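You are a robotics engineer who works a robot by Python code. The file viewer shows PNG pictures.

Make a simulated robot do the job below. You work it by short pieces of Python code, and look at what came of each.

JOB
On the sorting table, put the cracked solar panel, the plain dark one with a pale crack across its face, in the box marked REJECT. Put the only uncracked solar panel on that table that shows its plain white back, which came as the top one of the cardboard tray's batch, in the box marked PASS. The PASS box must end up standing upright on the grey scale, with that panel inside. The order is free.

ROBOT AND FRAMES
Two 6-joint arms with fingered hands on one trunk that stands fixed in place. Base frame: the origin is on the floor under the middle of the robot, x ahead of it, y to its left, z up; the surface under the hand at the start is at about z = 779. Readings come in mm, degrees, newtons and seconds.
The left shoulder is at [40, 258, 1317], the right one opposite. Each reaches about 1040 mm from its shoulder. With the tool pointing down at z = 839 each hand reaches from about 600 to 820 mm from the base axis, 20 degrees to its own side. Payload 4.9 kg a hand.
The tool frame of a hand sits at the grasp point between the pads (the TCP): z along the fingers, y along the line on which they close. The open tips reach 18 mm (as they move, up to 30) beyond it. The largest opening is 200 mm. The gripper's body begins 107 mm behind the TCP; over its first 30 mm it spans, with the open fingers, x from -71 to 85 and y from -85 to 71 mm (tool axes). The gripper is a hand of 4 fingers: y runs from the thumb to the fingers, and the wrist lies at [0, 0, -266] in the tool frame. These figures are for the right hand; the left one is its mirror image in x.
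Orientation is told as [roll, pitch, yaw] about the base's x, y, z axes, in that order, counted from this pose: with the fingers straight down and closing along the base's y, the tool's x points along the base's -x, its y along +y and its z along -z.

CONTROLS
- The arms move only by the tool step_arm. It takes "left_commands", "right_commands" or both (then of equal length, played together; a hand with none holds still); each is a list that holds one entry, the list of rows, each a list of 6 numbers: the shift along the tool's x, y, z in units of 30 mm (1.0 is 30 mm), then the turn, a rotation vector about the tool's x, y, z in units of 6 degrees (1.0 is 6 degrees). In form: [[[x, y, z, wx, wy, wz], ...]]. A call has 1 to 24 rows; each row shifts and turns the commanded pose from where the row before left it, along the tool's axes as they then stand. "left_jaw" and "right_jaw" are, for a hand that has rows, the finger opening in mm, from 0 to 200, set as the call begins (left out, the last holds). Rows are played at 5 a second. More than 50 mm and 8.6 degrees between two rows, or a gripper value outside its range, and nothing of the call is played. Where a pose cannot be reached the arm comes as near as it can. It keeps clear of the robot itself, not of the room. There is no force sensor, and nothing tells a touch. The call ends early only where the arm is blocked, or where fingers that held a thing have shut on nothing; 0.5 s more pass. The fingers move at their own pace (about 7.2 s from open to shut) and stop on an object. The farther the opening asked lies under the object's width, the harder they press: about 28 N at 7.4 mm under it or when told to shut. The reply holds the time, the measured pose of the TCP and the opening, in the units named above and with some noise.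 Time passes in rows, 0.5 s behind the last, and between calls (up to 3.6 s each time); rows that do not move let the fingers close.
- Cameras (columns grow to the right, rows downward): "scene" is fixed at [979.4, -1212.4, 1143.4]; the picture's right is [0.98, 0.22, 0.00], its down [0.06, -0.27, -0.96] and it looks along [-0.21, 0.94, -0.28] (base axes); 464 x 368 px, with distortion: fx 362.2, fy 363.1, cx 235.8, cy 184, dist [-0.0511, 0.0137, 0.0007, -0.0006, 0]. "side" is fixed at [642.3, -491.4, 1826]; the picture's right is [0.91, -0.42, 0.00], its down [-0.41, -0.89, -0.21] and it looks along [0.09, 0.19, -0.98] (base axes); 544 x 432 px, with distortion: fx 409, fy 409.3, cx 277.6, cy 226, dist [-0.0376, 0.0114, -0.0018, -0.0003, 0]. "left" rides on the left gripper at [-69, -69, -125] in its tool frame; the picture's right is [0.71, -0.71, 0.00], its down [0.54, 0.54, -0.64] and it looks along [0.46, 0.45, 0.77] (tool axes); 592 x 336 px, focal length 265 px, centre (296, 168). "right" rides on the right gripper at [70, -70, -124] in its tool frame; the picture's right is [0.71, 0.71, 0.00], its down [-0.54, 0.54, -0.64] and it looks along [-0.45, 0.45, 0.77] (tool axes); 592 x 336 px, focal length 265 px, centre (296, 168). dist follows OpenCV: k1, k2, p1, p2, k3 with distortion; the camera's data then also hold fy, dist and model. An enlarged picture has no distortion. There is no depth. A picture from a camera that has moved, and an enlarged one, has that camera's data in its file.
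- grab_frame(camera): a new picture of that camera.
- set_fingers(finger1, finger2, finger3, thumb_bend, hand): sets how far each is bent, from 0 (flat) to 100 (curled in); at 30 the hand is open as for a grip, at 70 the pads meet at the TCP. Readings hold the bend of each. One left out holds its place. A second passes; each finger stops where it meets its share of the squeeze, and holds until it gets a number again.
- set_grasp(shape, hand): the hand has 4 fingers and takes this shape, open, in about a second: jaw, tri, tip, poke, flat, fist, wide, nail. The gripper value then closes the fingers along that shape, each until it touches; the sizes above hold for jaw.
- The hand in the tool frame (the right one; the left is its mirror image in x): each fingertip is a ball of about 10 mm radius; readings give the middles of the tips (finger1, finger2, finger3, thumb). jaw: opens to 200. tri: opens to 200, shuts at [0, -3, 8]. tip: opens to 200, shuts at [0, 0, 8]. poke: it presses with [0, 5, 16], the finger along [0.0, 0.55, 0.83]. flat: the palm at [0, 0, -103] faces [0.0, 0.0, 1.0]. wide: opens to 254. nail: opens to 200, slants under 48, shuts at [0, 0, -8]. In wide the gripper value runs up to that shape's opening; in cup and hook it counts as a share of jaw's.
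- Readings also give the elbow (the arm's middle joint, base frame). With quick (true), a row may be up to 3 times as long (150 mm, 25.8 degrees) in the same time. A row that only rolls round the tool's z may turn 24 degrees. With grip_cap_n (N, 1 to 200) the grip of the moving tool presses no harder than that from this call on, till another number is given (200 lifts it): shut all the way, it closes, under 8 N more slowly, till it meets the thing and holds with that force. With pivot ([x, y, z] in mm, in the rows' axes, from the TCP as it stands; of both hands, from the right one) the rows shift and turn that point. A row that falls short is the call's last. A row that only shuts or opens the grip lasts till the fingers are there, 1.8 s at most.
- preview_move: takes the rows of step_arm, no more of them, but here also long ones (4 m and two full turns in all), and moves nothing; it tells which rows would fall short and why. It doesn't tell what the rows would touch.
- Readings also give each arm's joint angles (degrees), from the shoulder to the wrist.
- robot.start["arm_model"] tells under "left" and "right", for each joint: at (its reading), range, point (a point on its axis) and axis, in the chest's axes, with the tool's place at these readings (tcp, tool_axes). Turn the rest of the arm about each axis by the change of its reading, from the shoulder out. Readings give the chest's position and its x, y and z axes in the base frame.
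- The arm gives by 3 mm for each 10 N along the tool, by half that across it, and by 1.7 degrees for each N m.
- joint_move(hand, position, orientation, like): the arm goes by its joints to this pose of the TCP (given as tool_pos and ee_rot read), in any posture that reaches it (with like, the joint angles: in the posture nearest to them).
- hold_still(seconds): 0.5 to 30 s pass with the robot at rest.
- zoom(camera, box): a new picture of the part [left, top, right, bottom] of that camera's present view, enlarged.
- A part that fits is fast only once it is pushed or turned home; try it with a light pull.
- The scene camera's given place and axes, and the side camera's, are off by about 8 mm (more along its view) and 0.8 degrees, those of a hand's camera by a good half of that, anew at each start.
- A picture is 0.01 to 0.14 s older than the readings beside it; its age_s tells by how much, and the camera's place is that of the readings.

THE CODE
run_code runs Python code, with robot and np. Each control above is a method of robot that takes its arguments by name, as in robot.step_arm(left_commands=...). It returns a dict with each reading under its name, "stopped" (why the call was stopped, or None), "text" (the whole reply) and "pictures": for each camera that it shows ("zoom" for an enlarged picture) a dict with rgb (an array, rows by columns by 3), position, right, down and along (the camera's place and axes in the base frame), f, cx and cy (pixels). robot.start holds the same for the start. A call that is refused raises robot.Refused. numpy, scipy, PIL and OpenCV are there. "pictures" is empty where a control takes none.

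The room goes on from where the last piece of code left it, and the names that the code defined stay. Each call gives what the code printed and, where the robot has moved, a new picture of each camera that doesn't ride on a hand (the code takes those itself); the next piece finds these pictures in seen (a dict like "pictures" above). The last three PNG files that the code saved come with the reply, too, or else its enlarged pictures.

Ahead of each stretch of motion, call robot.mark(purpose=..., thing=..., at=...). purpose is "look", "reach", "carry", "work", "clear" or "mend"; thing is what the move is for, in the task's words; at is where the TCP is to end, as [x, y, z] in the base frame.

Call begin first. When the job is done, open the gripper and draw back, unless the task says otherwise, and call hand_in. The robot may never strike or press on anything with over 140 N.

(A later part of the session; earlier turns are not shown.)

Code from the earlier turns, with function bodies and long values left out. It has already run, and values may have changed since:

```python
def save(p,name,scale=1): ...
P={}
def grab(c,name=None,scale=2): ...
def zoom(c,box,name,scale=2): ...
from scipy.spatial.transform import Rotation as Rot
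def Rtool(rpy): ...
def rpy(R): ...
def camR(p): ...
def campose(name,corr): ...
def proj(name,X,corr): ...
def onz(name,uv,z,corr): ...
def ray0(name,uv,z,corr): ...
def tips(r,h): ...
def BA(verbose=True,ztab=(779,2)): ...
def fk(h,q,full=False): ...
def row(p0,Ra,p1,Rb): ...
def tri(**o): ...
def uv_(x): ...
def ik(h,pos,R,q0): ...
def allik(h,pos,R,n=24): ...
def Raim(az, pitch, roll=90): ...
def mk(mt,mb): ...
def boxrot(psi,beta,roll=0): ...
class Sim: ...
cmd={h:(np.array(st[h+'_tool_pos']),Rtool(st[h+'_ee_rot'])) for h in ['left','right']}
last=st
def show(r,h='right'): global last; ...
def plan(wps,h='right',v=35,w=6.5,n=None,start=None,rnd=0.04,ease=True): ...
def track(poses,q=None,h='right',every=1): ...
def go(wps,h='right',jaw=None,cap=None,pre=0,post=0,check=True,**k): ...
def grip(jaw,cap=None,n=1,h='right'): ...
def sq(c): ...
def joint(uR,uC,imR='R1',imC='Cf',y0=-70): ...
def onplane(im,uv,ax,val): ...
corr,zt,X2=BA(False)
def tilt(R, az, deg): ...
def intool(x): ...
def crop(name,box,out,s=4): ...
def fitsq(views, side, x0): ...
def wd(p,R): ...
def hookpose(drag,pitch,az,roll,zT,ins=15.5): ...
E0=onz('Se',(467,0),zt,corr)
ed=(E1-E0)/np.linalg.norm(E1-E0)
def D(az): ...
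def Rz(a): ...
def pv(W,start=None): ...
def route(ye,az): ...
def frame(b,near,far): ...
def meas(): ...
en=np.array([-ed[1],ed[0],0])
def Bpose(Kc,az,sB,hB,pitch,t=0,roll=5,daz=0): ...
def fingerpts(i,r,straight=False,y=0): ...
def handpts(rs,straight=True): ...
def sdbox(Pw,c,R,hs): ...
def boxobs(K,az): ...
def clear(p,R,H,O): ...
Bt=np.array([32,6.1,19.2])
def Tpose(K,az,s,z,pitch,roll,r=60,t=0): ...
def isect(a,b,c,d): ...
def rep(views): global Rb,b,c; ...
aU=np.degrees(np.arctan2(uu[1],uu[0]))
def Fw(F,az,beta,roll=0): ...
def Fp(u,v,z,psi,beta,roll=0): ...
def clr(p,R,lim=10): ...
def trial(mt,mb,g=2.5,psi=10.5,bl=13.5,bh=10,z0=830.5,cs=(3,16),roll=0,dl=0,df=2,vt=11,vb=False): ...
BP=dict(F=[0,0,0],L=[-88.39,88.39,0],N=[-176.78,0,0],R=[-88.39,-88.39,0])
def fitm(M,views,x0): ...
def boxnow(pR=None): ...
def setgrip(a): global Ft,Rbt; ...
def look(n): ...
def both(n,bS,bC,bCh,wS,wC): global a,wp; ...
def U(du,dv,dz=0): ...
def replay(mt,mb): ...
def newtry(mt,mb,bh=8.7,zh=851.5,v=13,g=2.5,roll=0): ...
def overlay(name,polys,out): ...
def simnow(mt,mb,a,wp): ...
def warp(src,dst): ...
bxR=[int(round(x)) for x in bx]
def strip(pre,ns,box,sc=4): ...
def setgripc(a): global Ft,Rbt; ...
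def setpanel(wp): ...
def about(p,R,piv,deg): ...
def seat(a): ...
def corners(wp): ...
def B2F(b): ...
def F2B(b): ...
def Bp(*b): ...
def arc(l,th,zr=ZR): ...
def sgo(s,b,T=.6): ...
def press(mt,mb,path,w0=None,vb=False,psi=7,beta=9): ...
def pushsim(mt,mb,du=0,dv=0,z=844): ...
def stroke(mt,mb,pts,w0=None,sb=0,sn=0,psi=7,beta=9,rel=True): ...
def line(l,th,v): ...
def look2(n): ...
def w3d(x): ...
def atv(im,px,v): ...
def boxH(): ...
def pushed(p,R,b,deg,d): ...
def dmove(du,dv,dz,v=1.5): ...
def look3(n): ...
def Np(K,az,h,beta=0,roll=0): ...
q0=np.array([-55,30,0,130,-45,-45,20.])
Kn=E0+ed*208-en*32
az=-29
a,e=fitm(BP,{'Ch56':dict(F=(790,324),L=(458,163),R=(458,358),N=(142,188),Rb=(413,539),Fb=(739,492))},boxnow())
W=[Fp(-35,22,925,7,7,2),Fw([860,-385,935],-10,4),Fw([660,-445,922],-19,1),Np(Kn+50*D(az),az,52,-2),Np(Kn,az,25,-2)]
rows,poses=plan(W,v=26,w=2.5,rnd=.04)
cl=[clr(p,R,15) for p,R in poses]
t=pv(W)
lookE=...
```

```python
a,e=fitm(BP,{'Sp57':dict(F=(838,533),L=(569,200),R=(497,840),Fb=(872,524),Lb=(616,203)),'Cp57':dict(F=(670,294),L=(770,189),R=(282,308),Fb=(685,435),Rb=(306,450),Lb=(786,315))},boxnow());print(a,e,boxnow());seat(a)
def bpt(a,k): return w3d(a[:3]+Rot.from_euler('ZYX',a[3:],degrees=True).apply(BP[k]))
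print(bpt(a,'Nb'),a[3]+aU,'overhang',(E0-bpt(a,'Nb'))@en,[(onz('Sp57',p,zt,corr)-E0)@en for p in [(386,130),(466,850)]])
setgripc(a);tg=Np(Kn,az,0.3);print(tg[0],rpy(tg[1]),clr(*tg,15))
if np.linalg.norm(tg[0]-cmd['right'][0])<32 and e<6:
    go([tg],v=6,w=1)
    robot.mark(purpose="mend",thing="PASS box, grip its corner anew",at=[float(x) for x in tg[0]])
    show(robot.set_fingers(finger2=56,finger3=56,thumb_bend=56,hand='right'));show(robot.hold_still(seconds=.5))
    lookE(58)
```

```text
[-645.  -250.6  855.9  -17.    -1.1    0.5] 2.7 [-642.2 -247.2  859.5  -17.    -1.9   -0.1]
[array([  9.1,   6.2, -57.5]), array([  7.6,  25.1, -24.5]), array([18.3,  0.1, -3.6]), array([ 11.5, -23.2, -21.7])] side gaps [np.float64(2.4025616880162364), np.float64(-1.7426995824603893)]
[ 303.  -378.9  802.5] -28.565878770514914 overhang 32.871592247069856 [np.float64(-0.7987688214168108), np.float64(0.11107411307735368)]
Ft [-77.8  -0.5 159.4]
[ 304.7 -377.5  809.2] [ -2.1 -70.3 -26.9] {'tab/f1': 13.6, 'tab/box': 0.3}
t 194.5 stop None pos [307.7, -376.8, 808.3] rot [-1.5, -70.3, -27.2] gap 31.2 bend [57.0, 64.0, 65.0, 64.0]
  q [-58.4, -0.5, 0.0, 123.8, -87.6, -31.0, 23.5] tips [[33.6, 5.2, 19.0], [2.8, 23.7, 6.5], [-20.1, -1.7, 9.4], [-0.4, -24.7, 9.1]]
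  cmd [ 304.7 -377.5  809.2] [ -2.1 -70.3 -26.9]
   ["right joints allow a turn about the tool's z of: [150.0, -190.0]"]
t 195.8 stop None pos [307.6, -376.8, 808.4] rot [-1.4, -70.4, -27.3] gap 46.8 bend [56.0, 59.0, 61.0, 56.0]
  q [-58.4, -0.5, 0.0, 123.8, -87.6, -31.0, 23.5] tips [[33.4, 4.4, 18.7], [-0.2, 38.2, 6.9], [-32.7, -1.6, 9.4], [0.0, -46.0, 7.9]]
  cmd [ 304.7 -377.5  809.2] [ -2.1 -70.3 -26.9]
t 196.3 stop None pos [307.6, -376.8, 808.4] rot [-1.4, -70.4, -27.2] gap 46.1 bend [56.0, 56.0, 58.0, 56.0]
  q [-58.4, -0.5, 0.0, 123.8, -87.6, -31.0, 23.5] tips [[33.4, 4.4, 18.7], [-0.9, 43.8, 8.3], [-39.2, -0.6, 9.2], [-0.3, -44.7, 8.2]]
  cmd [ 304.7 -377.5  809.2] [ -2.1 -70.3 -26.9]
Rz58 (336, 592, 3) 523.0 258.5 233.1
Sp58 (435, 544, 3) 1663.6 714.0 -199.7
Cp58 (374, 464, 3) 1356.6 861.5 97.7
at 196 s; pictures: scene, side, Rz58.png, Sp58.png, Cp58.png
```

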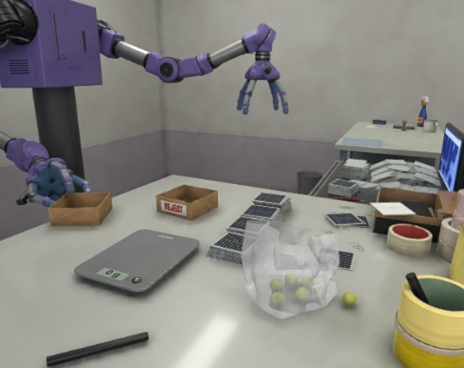

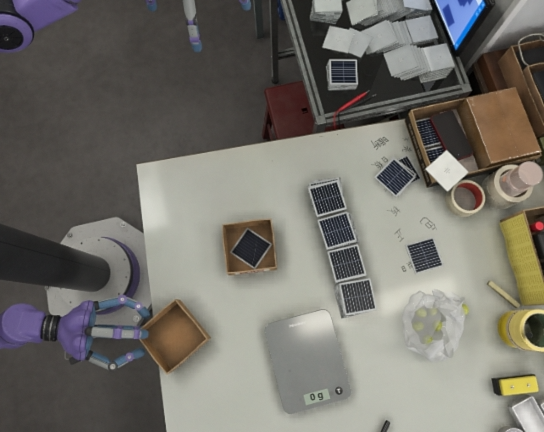

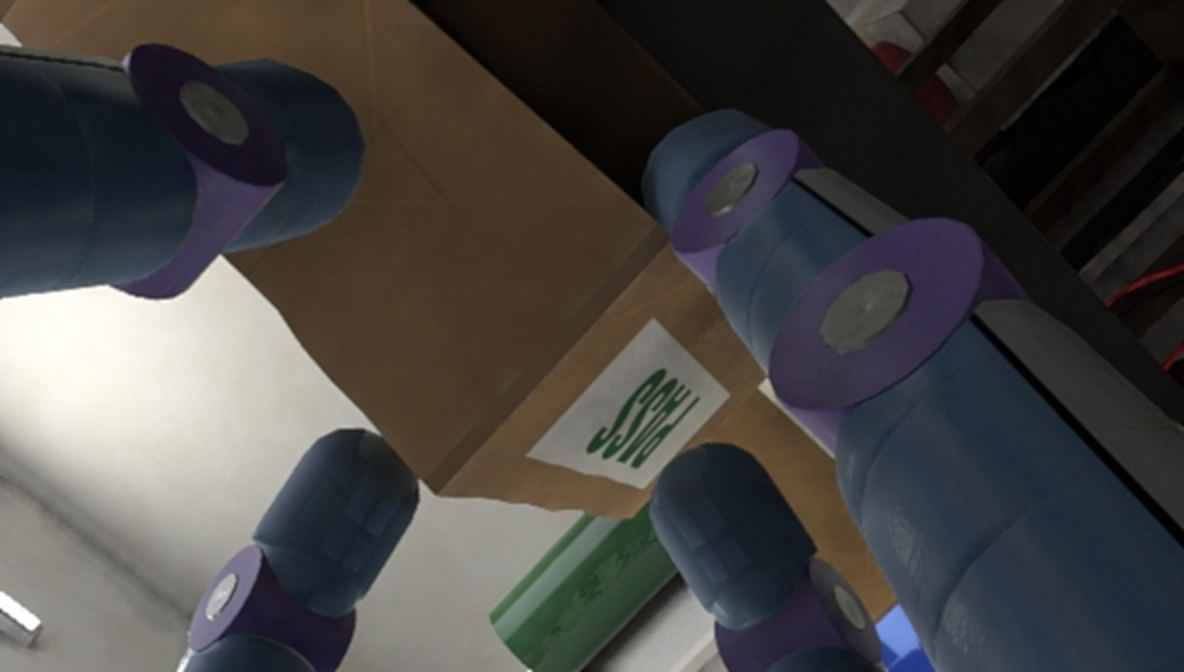

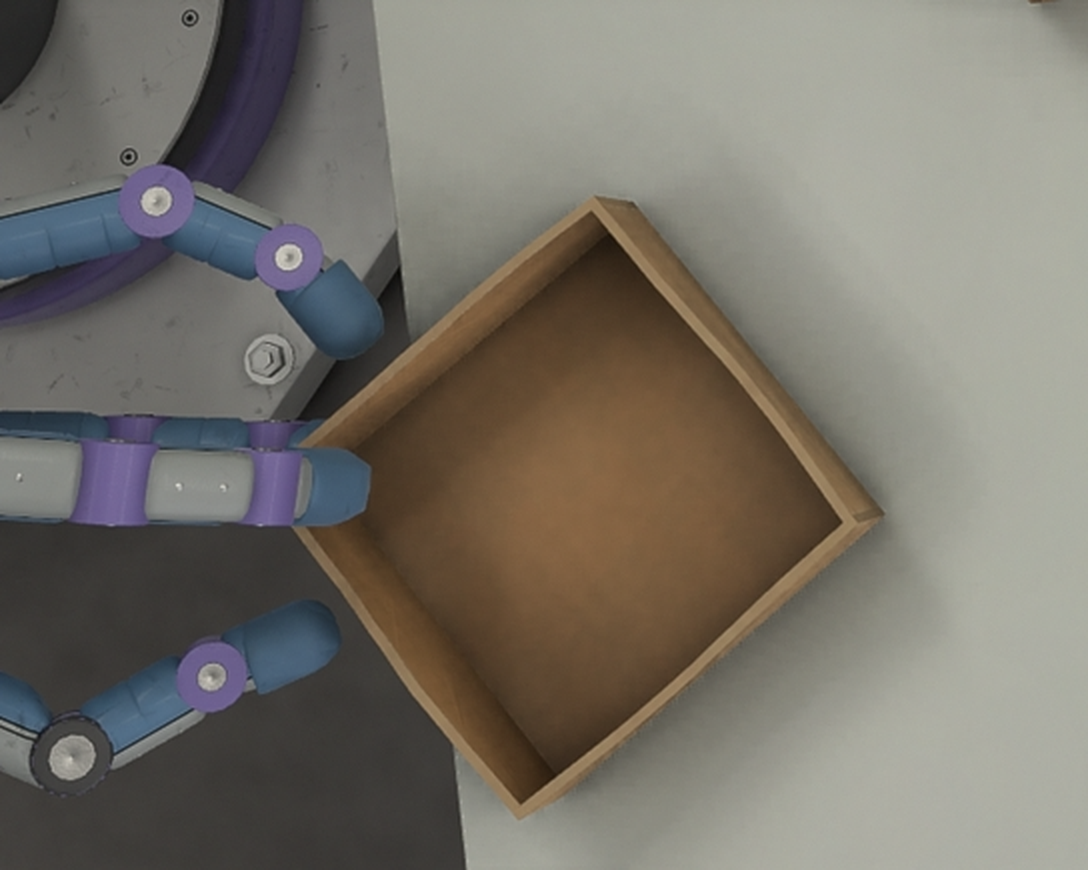

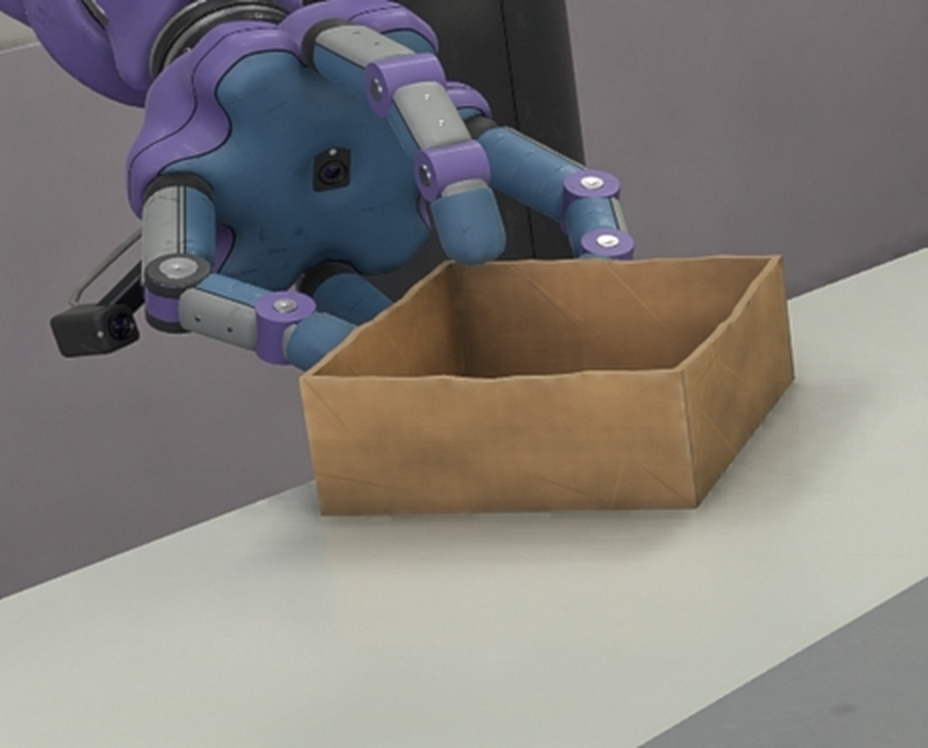

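```python
a,e=fitm(BP,{'Sp58':dict(F=(855,521),L=(594,196),R=(519,821),Fb=(886,514),Lb=(635,202)),'Cp58':dict(F=(682,371),L=(782,256),R=(299,377),Fb=(697,507),Rb=(322,516),Lb=(795,378))},boxnow());print(a,e);seat(a)
Kc=bpt(a,'Nb');az=a[3]+aU;print(Kc,az)
def inT(im,X):
    p=P[im];Rc=camR(p);ct=np.array([70,-70,-124.]);Rct=np.array([[.71,.71,0],[-.54,.54,-.64],[-.45,.45,.77]]).T;u,_,vt=np.linalg.svd(Rct);Rct=u@vt
    return ct+Rct@Rc.T@(X-np.array(p['position']))
for im,px,z in [('Rz28',(419,471),828.4),('Rz29',(440,479),828.4),('Rz58',(435,496),828.4)]:
    X=onz(im,px,z,corr);print(im,X,inT(im,X))
print(proj('Rz58',bpt(a,'N'),corr),proj('Rz58',bpt(a,'Nb'),corr),inT('Rz58',bpt(a,'N')))
Kc[2]=778.4
W=[Bpose(Kc,az,8,-13,17,daz=2,roll=2),Bpose(Kc,az,8,-13,8,daz=2,roll=4.5),Bpose(Kc,az,8,-9,7,daz=2,roll=4.5)]
rows,poses=plan(W,v=4,w=1.5,rnd=.02);track(poses,every=2);print(pv(W));print((cmd['right'][0]+cmd['right'][1]@Bt-Kc)@Rz(az))
```

```text
[-644.6 -249.   828.6  -17.2   -0.1    0. ] 2.2
[array([ 10.5,   6.2, -57.5]), array([ 12.1,  45.9, -22.1]), array([26.1,  1.9, 14.1]), array([ 12.2, -42.6, -21.8])] side gaps [np.float64(13.926009605319852), np.float64(11.485335389403051)]
[ 303.  -376.7  778.1] -28.77763336374154
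Rz28 [ 283.6 -424.3  828.4] [-23.3  -1.7  -1.7]
Rz29 [ 285.9 -423.5  828.4] [-21.9   1.4  -2.2]
Rz58 [ 298.7 -376.6  828.4] [-16.6  -3.4 -14.3]
[442.2 490.4] [679.8 229.8] [-17.6  -1.4 -10.7]
0 [ 304.  -378.   808.1] [ -2.6 -70.7 -26. ] [-58.7  -0.3   0.  123.5 -88.9 -31.3  24.9] 0.0
2 [ 300.9 -380.1  803.5] [ -5.3 -72.3 -21.7] [-58.8   1.7   0.  121.5 -95.3 -32.2  32.1] 0.0
4 [ 298.9 -380.2  801.5] [ -9.3 -74.7 -17.2] [ -58.5    1.7    0.   119.2 -103.2  -33.9   39.8] 0.0
6 [ 297.6 -379.   800.9] [-14.7 -77.2 -11.8] [ -57.8    0.9    0.   116.9 -110.5  -36.3   46.8] 0.0
8 [ 296.2 -377.9  800.4] [-22.7 -79.6  -3.8] [ -57.     0.4    0.   114.5 -116.2  -39.3   52.7] 0.0
10 [ 295.1 -377.   802.4] [-31.1 -81.3   4.6] [ -56.6    0.     0.   113.  -119.7  -41.9   56.7] 0.0
11 [ 294.9 -376.9  803.9] [-32.6 -81.7   6.1] [ -56.6   -0.     0.   112.9 -120.2  -42.3   57.3] 0.0
every row is in reach
[ 9.2  5.8 -5.9]
at 196 s; pictures: scene, side
```

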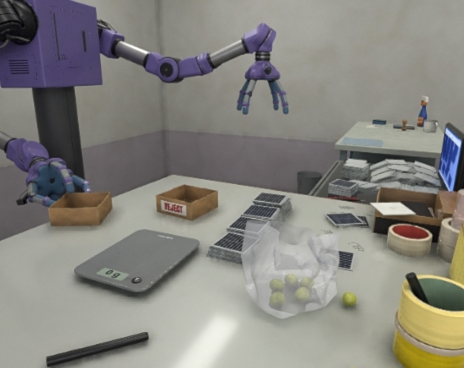

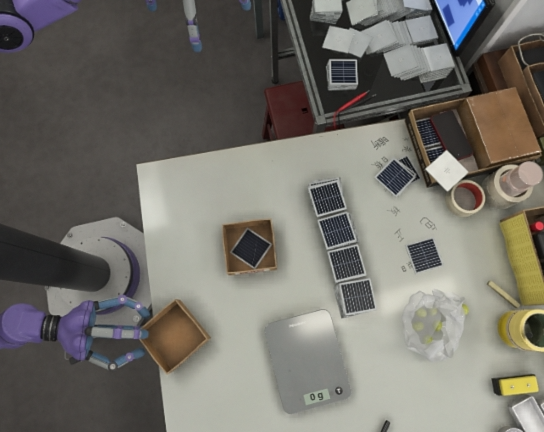

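```python
W=[Bpose(Kc,az,8,-11,17,daz=2,roll=2,t=3),Bpose(Kc,az,6.5,-11,8,daz=2,roll=4.5,t=-.5),Bpose(Kc,az,6.5,-7.5,7,daz=2,roll=4.5,t=-.5)]
go(W,v=4,w=1.8,rnd=.02,cap=28)
print([((x-Kc)@Rz(az)) for x in tips(last,'right')]);pm,Rm=meas();print((pm+Rm@[-34,0,9]-Kc)@Rz(az))
lookE(59)
```

```text
t 198.9 stop None pos [295.4, -377.1, 804.2] rot [-33.9, -81.7, 7.6] gap 46.1 bend [56.0, 56.0, 56.0, 56.0]
  q [-56.7, 0.2, 0.0, 113.1, -120.1, -42.2, 57.1] tips [[32.8, 4.6, 18.6], [-0.1, 44.2, 8.2], [-44.2, 0.2, 7.6], [-0.3, -44.7, 8.2]]
  cmd [ 293.4 -376.6  805.4] [-32.6 -81.7   6.1]
   ["right joints allow a turn about the tool's z of: [110.0, -230.0]"]
[array([ 7.9, -1.6, -9.3]), array([-0.4, 40.3, 21.4]), array([ 6.2,  0.2, 68.6]), array([  3.8, -48.2,  28.7])]
[ 6.4 -0.8 58.4]
Rz59 (336, 592, 3) 523.0 258.5 233.1
Sp59 (435, 544, 3) 1663.6 714.0 -199.7
Cp59 (374, 464, 3) 1356.6 861.5 97.7
at 199 s; pictures: scene, side, Rz59.png, Sp59.png, Cp59.png
```

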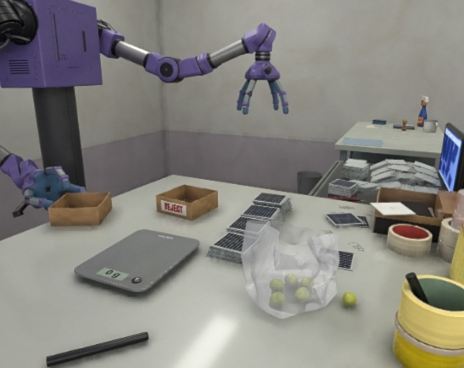

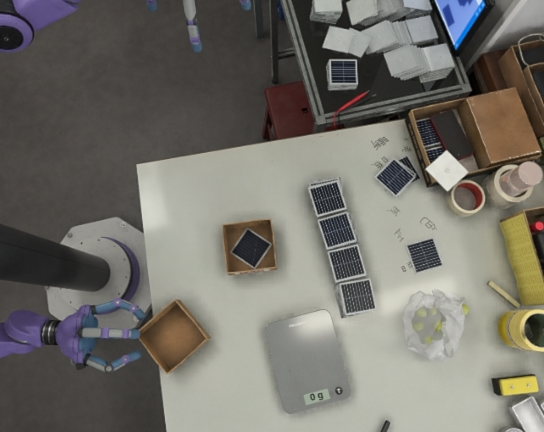

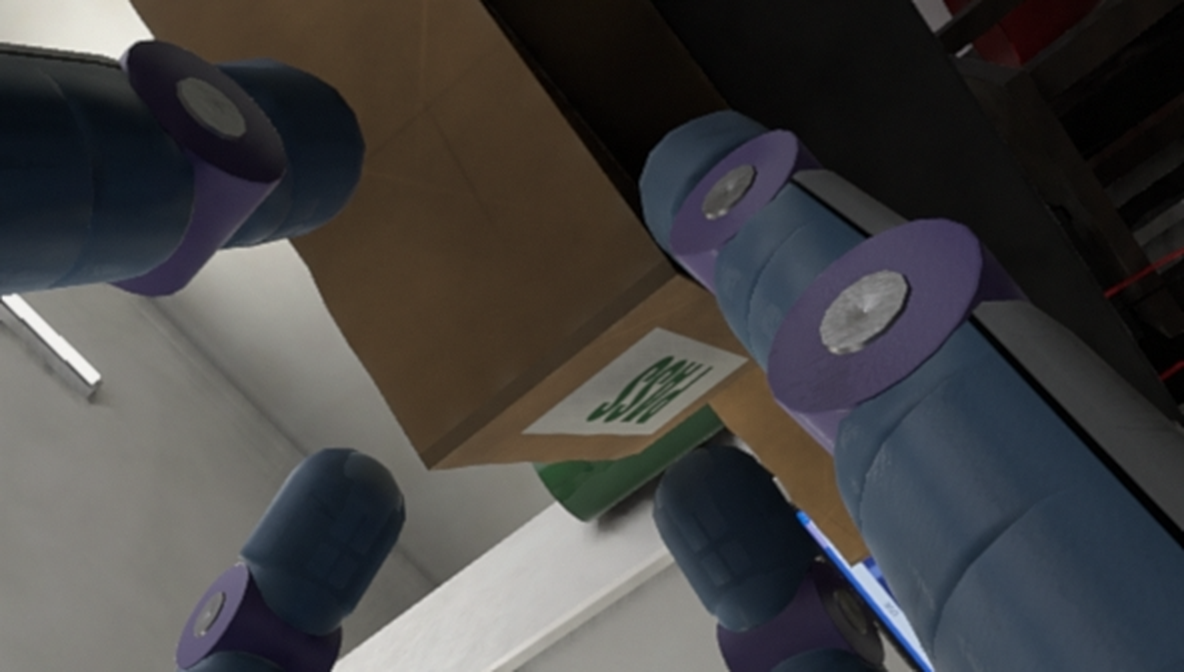

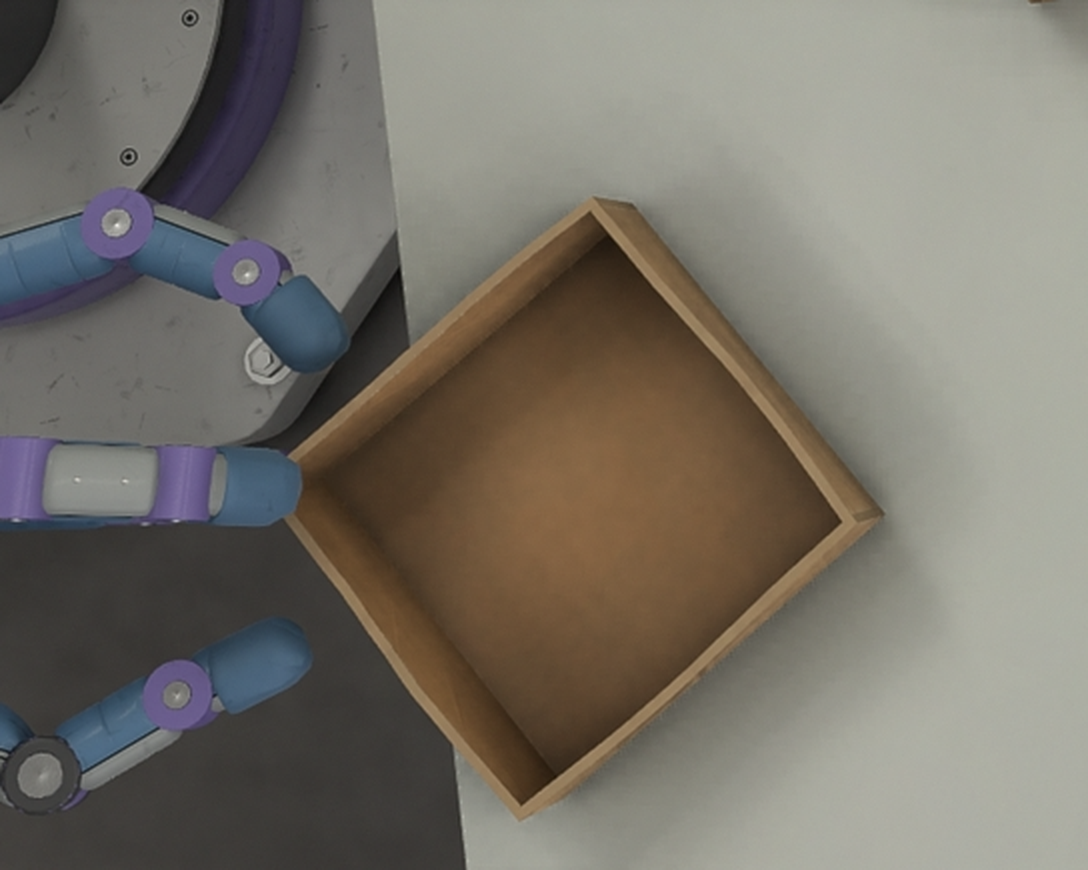

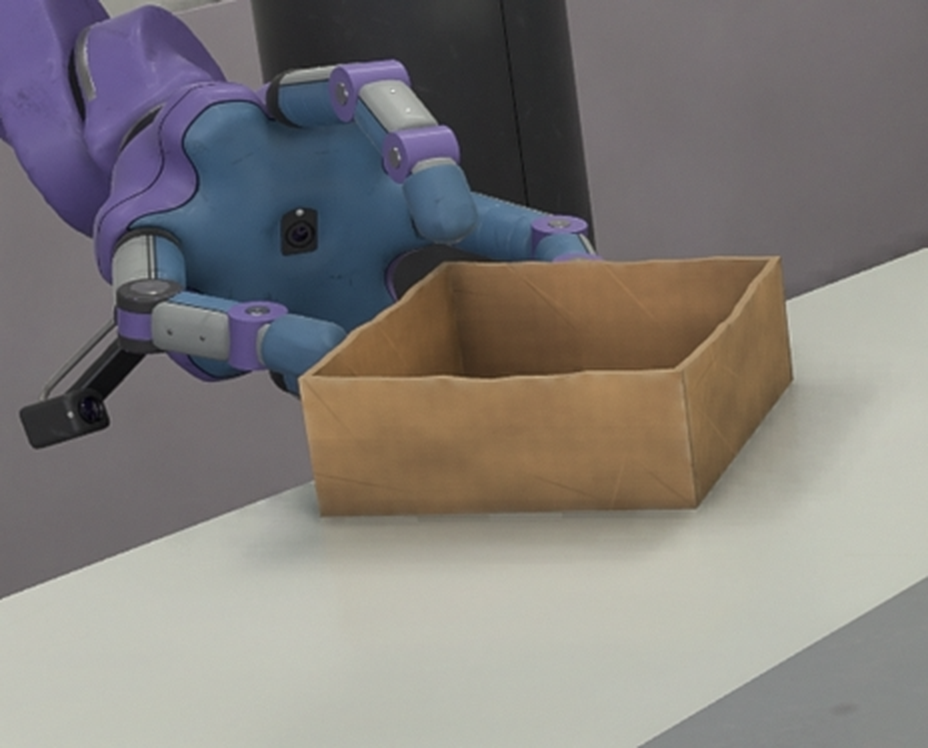

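```python
p,R=cmd['right'];go([(p+[0,0,5]+0.8*D(az+90),R)],n=2)
show(robot.set_fingers(finger3=64.2,hand='right'));show(robot.hold_still(seconds=1.2))
lookE(60)
```

```text
t 199.6 stop None pos [295.9, -376.1, 809.8] rot [-33.7, -81.6, 7.4] gap 46.1 bend [56.0, 56.0, 56.0, 56.0]
  q [-57.1, -0.1, 0.0, 113.9, -120.2, -41.7, 56.5] tips [[32.8, 4.6, 18.6], [-0.1, 44.2, 8.2], [-44.2, 0.2, 7.6], [-0.3, -44.7, 8.2]]
  cmd [ 293.8 -375.9  810.4] [-32.6 -81.7   6.1]
   ["right joints allow a turn about the tool's z of: [110.0, -230.0]"]
t 200.8 stop None pos [295.7, -376.3, 809.9] rot [-34.0, -81.8, 7.8] gap 49.5 bend [54.0, 56.0, 64.0, 56.0]
  q [-57.1, -0.1, 0.0, 114.0, -120.2, -41.8, 56.6] tips [[37.9, 4.7, 19.2], [-0.1, 44.2, 8.2], [-24.6, -0.1, 8.8], [-0.3, -44.7, 8.2]]
  cmd [ 293.8 -375.9  810.4] [-32.6 -81.7   6.1]
t 202.0 stop None pos [295.8, -376.4, 809.7] rot [-33.9, -81.7, 7.7] gap 51.3 bend [53.0, 56.0, 66.0, 56.0]
  q [-57.1, -0.1, 0.0, 114.0, -120.2, -41.8, 56.5] tips [[41.1, 4.9, 20.9], [-0.1, 44.2, 8.2], [-20.5, -0.7, 7.2], [-0.3, -44.7, 8.2]]
  cmd [ 293.8 -375.9  810.4] [-32.6 -81.7   6.1]
Rz60 (336, 592, 3) 523.0 258.5 233.1
Sp60 (435, 544, 3) 1663.6 714.0 -199.7
Cp60 (374, 464, 3) 1356.6 861.5 97.7
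at 202 s; pictures: scene, side, Rz60.png, Sp60.png, Cp60.png
```

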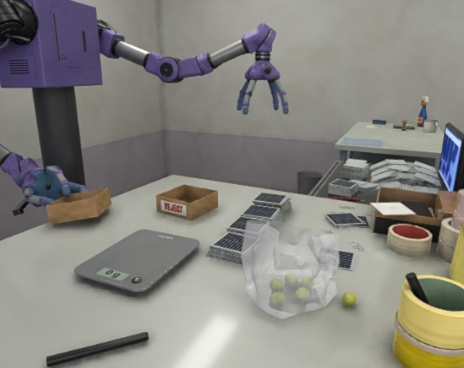

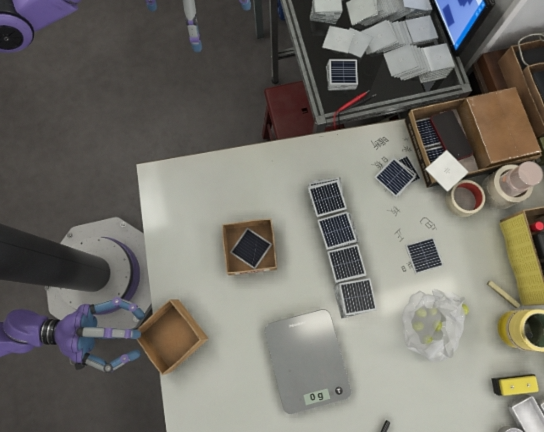

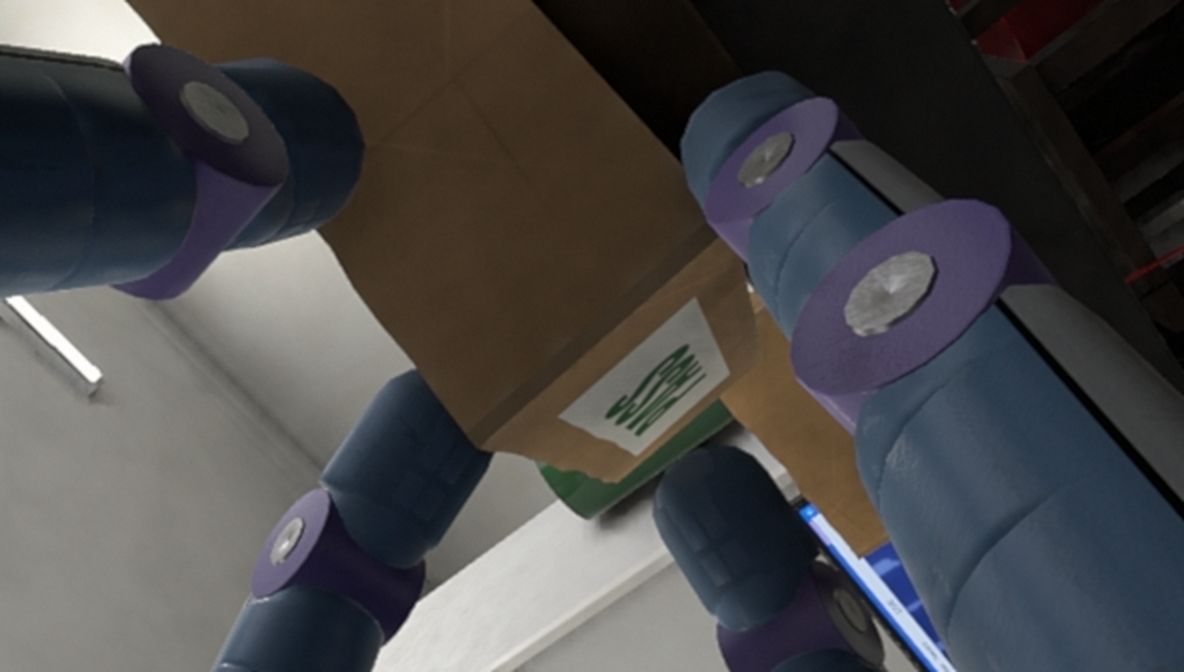

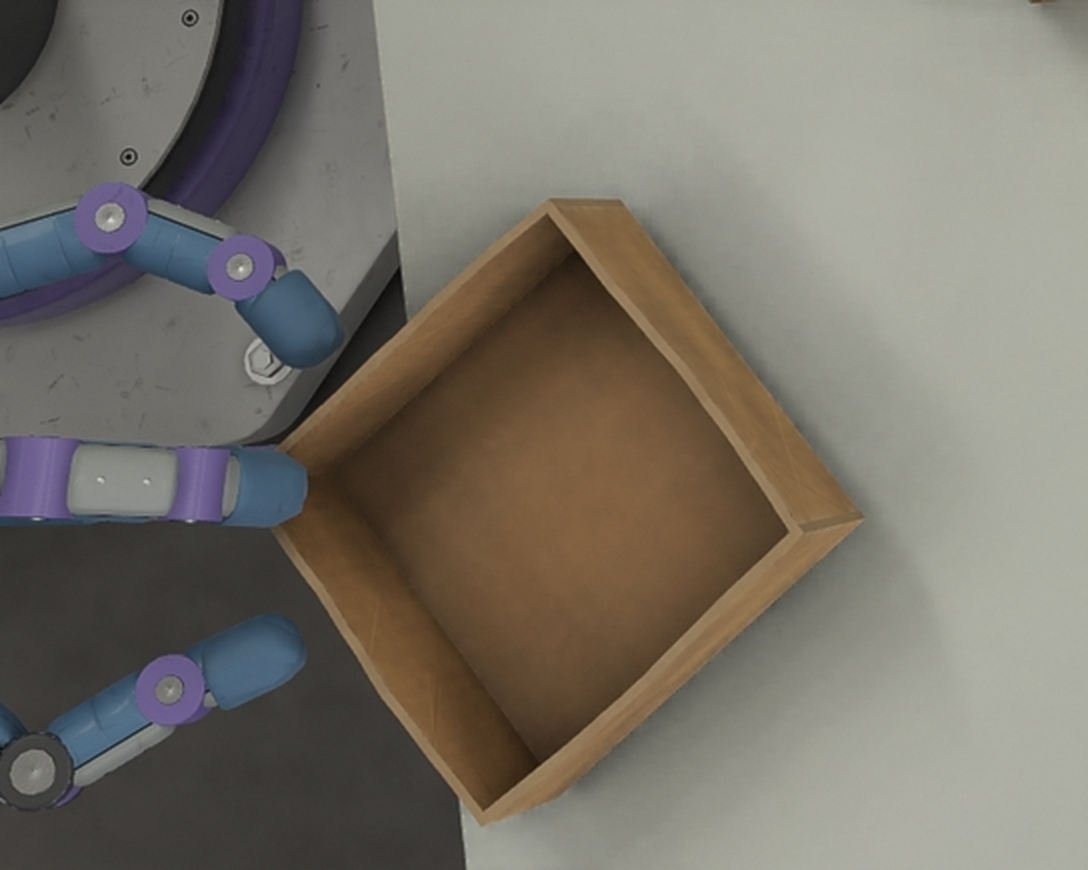

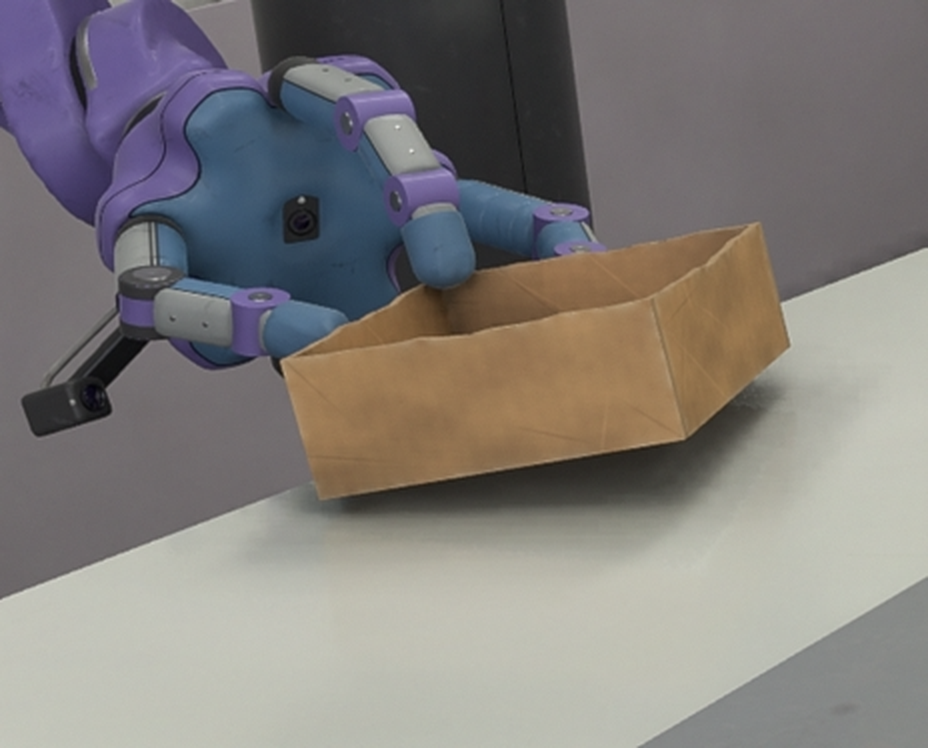

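```python
a,e=fitm(BP,{'Sp60':dict(F=(801,531),L=(551,198),R=(481,827),Fb=(865,518),Lb=(622,200)),'Cp60':dict(F=(653,298),L=(760,222),R=(280,360),Fb=(686,439),Rb=(320,500),Lb=(791,346))},a);print(a,e);seat(a);print(bpt(a,'Nb'),(E0-bpt(a,'Nb'))@en)
print(proj('Rz60',bpt(a,'N'),corr),proj('Rz60',bpt(a,'Nb'),corr))
```

```text
[-655.8 -247.8  852.4  -17.4  -10.3    2.4] 2.4
[array([  7.5,  -2. , -56.8]), array([  4.7,  41.8, -18.3]), array([12.7, -0.2,  6.3]), array([ 10.8, -46.3,  -8.2])] side gaps [np.float64(16.233401178937306), np.float64(15.156596158844632)]
[ 304.  -376.4  771.6] 32.54687178292938
[485.1 438.9] [743.7 211.4]
at 202 s; pictures: none, as the robot has not moved
```

```python
show(robot.set_fingers(finger3=59,hand='right'));show(robot.hold_still(seconds=.5))
p,R=cmd['right'];go([(p+[0,0,3.5]+0.7*D(az+90),R)],n=2)
lookE(61)
```

```text
t 203.0 stop None pos [295.8, -376.4, 809.5] rot [-33.7, -81.6, 7.4] gap 50.7 bend [53.0, 56.0, 59.0, 56.0]
  q [-57.1, -0.1, 0.0, 114.0, -120.2, -41.7, 56.5] tips [[41.1, 4.9, 20.9], [-0.1, 44.2, 8.2], [-37.7, -1.1, 6.4], [-0.3, -44.7, 8.2]]
  cmd [ 293.8 -375.9  810.4] [-32.6 -81.7   6.1]
t 203.5 stop None pos [295.8, -376.4, 809.6] rot [-33.8, -81.6, 7.4] gap 50.7 bend [53.0, 56.0, 59.0, 56.0]
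  q [-57.1, -0.1, 0.0, 114.0, -120.2, -41.7, 56.5] tips [[41.1, 4.9, 20.9], [-0.1, 44.2, 8.2], [-37.9, -0.6, 8.4], [-0.3, -44.7, 8.2]]
  cmd [ 293.8 -375.9  810.4] [-32.6 -81.7   6.1]
t 204.2 stop None pos [294.8, -375.3, 813.1] rot [-33.6, -81.6, 7.1] gap 50.8 bend [53.0, 56.0, 59.0, 56.0]
  q [-57.5, -0.1, 0.0, 114.7, -119.8, -41.4, 55.9] tips [[41.1, 4.9, 20.9], [-0.1, 44.2, 8.2], [-37.9, -0.6, 8.4], [-0.3, -44.7, 8.2]]
  cmd [ 294.1 -375.3  813.9] [-32.6 -81.7   6.1]
   ["right joints allow a turn about the tool's z of: [110.0, -230.0]"]
Rz61 (336, 592, 3) 523.0 258.5 233.1
Sp61 (435, 544, 3) 1663.6 714.0 -199.7
Cp61 (374, 464, 3) 1356.6 861.5 97.7
at 204 s; pictures: scene, side, Rz61.png, Sp61.png, Cp61.png
```

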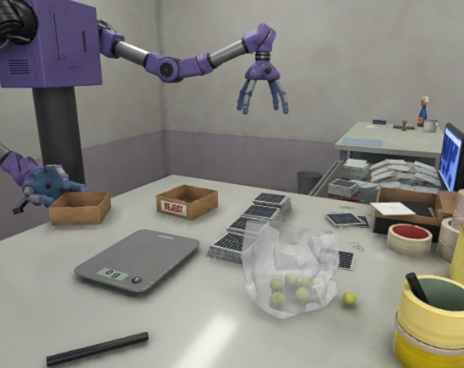

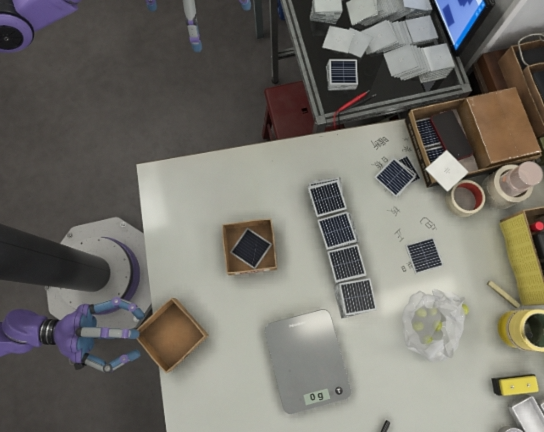

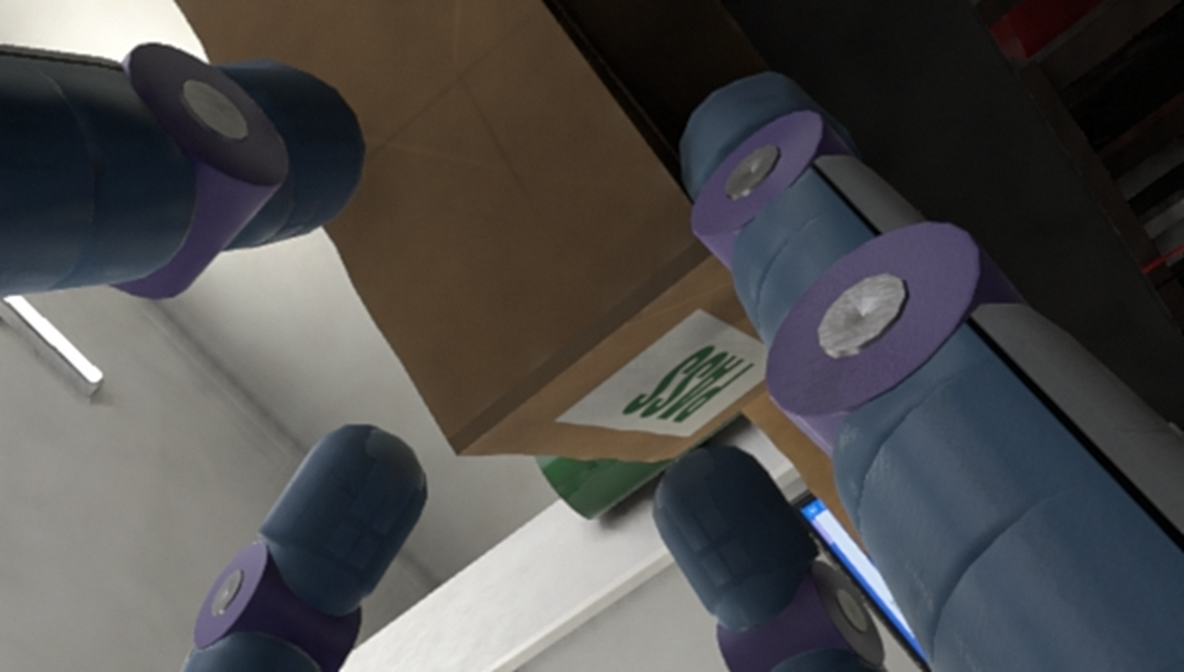

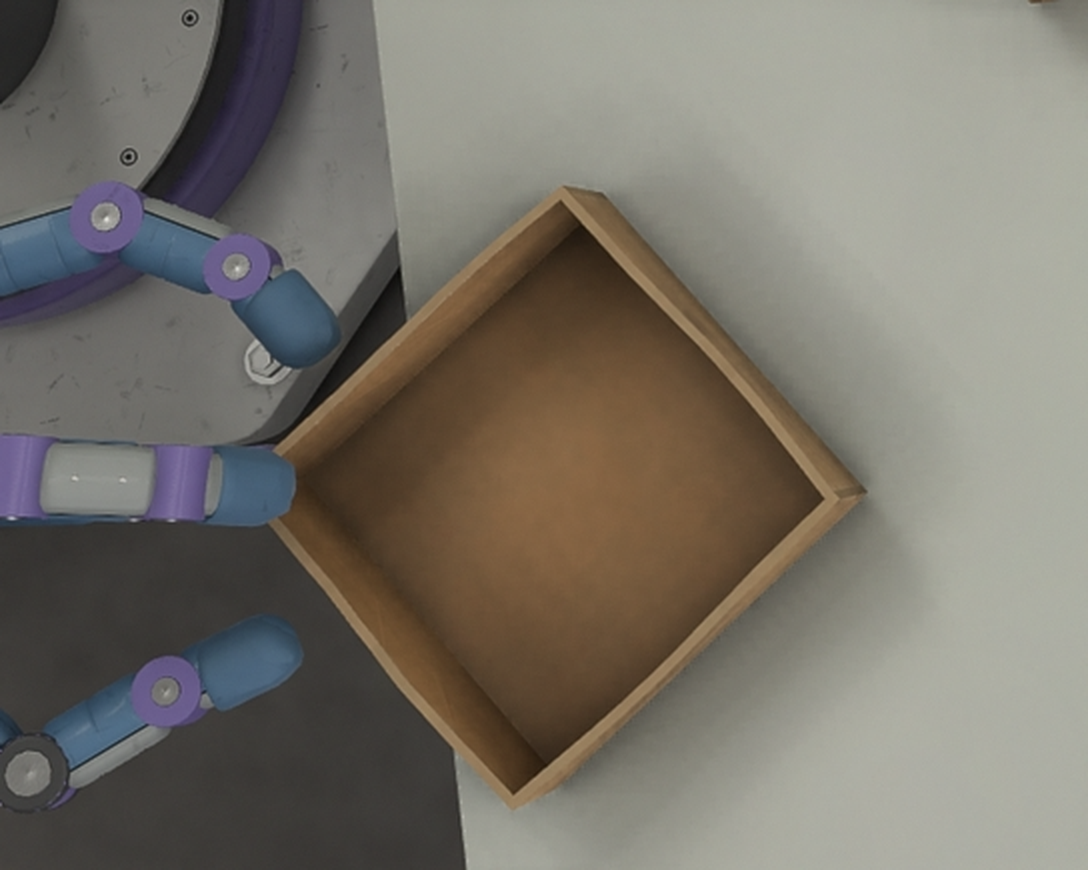

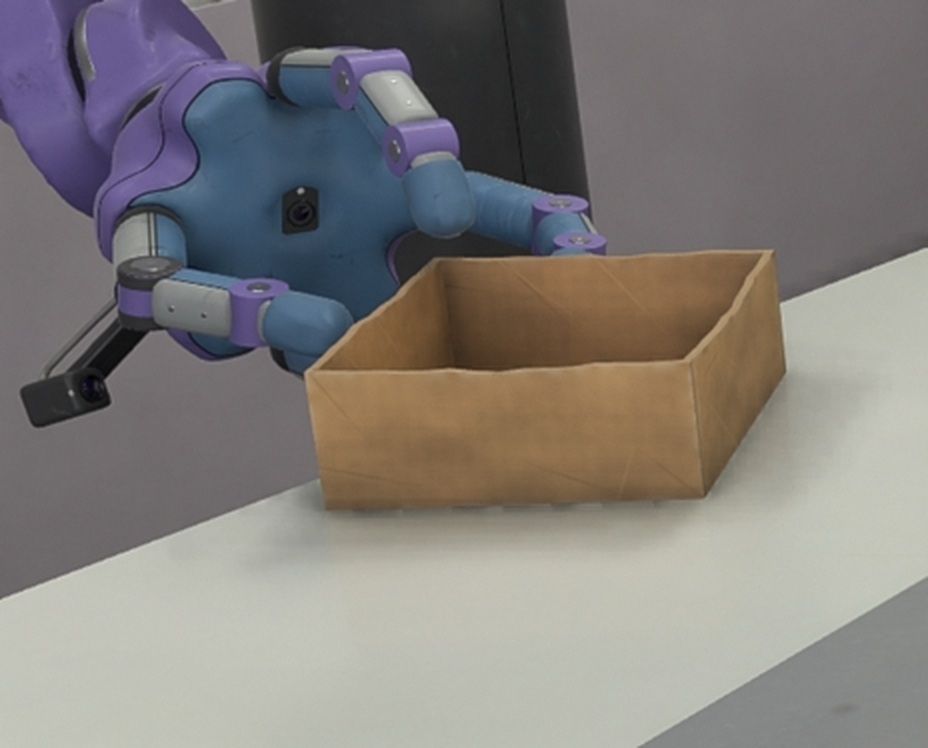

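```python
a,e=fitm(BP,{'Sp61':dict(F=(837,498),L=(562,185),R=(513,809),Fb=(868,492),Lb=(604,193)),'Cp61':dict(F=(691,362),L=(775,250),R=(304,371),Fb=(705,497),Rb=(326,509),Lb=(787,371))},a);print(a,e);seat(a);Kc=bpt(a,'Nb');az=a[3]+aU;print(Kc,az,(E0-Kc)@en)
pm,Rm=meas();print((pm+Rm@[-25,0,8.8]-Kc)@Rz(az),(pm+Rm@[-15,0,7.5]-Kc)@Rz(az))
print(proj('Rz61',bpt(a,'N'),corr),proj('Rz61',bpt(a,'Nb'),corr))
```

```text
[-648.4 -241.   828.5  -14.7    0.1   -0.3] 2.0
[array([ 13.9,   0.3, -59.3]), array([  6.2,  42.6, -20. ]), array([11. ,  0.8, 20.8]), array([  6.3, -46. , -13.1])] side gaps [np.float64(15.764544308570567), np.float64(18.062729408006906)]
[ 297.  -375.1  778.9] -26.29177091596764 39.635097317009624
[ 9.9  0.8 57.9] [ 7.4 -0.  48.2]
[455.3 451.1] [717.6 243.5]
at 204 s; pictures: none, as the robot has not moved
```

```python
p,R=cmd['right'];p1_,R1_=about(p,R,np.array([-25,0,8.8]),2);p1_=p1_-2.0*D(az)
go([(p1_,R1_),(p1_+[0,0,8],R1_)],v=2.5,w=1,rnd=.03)
print([((x-Kc)@Rz(az)) for x in tips(last,'right')]);pm,Rm=meas();d=(pm+Rm@[-25,0,8.8]-Kc)@Rz(az);print(d)
if 6<d[0]<11 and abs(d[1])<2.5:
    show(robot.set_fingers(finger3=66.6,hand='right'));show(robot.hold_still(seconds=1.2))
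lookE(62)
```

```text
t 206.1 stop None pos [293.5, -374.0, 821.4] rot [-27.3, -80.2, 1.1] gap 50.8 bend [53.0, 56.0, 59.0, 56.0]
  q [-59.2, -0.3, 0.0, 117.6, -117.5, -38.9, 52.2] tips [[41.1, 4.9, 20.9], [-0.1, 44.2, 8.2], [-37.9, -0.6, 8.4], [-0.3, -44.7, 8.2]]
  cmd [ 291.6 -374.   822.3] [-26.5 -79.9  -0.1]
   ["right joints allow a turn about the tool's z of: [120.0, -220.0]"]
[array([10.8,  1. , -1.5]), array([ 4.2, 43.4, 37.9]), array([10.4,  1.7, 78.7]), array([  4.9, -45.2,  45.1])]
[ 8.9  1.3 65.8]
t 207.4 stop None pos [293.5, -374.0, 821.2] rot [-27.3, -80.2, 1.1] gap 53.6 bend [52.0, 56.0, 66.0, 56.0]
  q [-59.2, -0.3, 0.0, 117.6, -117.5, -38.9, 52.2] tips [[45.3, 6.3, 21.5], [-0.1, 44.2, 8.2], [-19.8, -0.8, 8.9], [-0.3, -44.7, 8.2]]
  cmd [ 291.6 -374.   822.3] [-26.5 -79.9  -0.1]
t 208.6 stop None pos [293.4, -374.0, 821.2] rot [-27.2, -80.2, 1.0] gap 54.4 bend [51.0, 56.0, 67.0, 56.0]
  q [-59.2, -0.3, 0.0, 117.6, -117.5, -38.9, 52.2] tips [[45.3, 6.3, 21.5], [-0.1, 44.2, 8.2], [-18.1, 1.4, 7.2], [-0.3, -44.7, 8.2]]
  cmd [ 291.6 -374.   822.3] [-26.5 -79.9  -0.1]
Rz62 (336, 592, 3) 523.0 258.5 233.1
Sp62 (435, 544, 3) 1663.6 714.0 -199.7
Cp62 (374, 464, 3) 1356.6 861.5 97.7
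at 209 s; pictures: scene, side, Rz62.png, Sp62.png, Cp62.png
```

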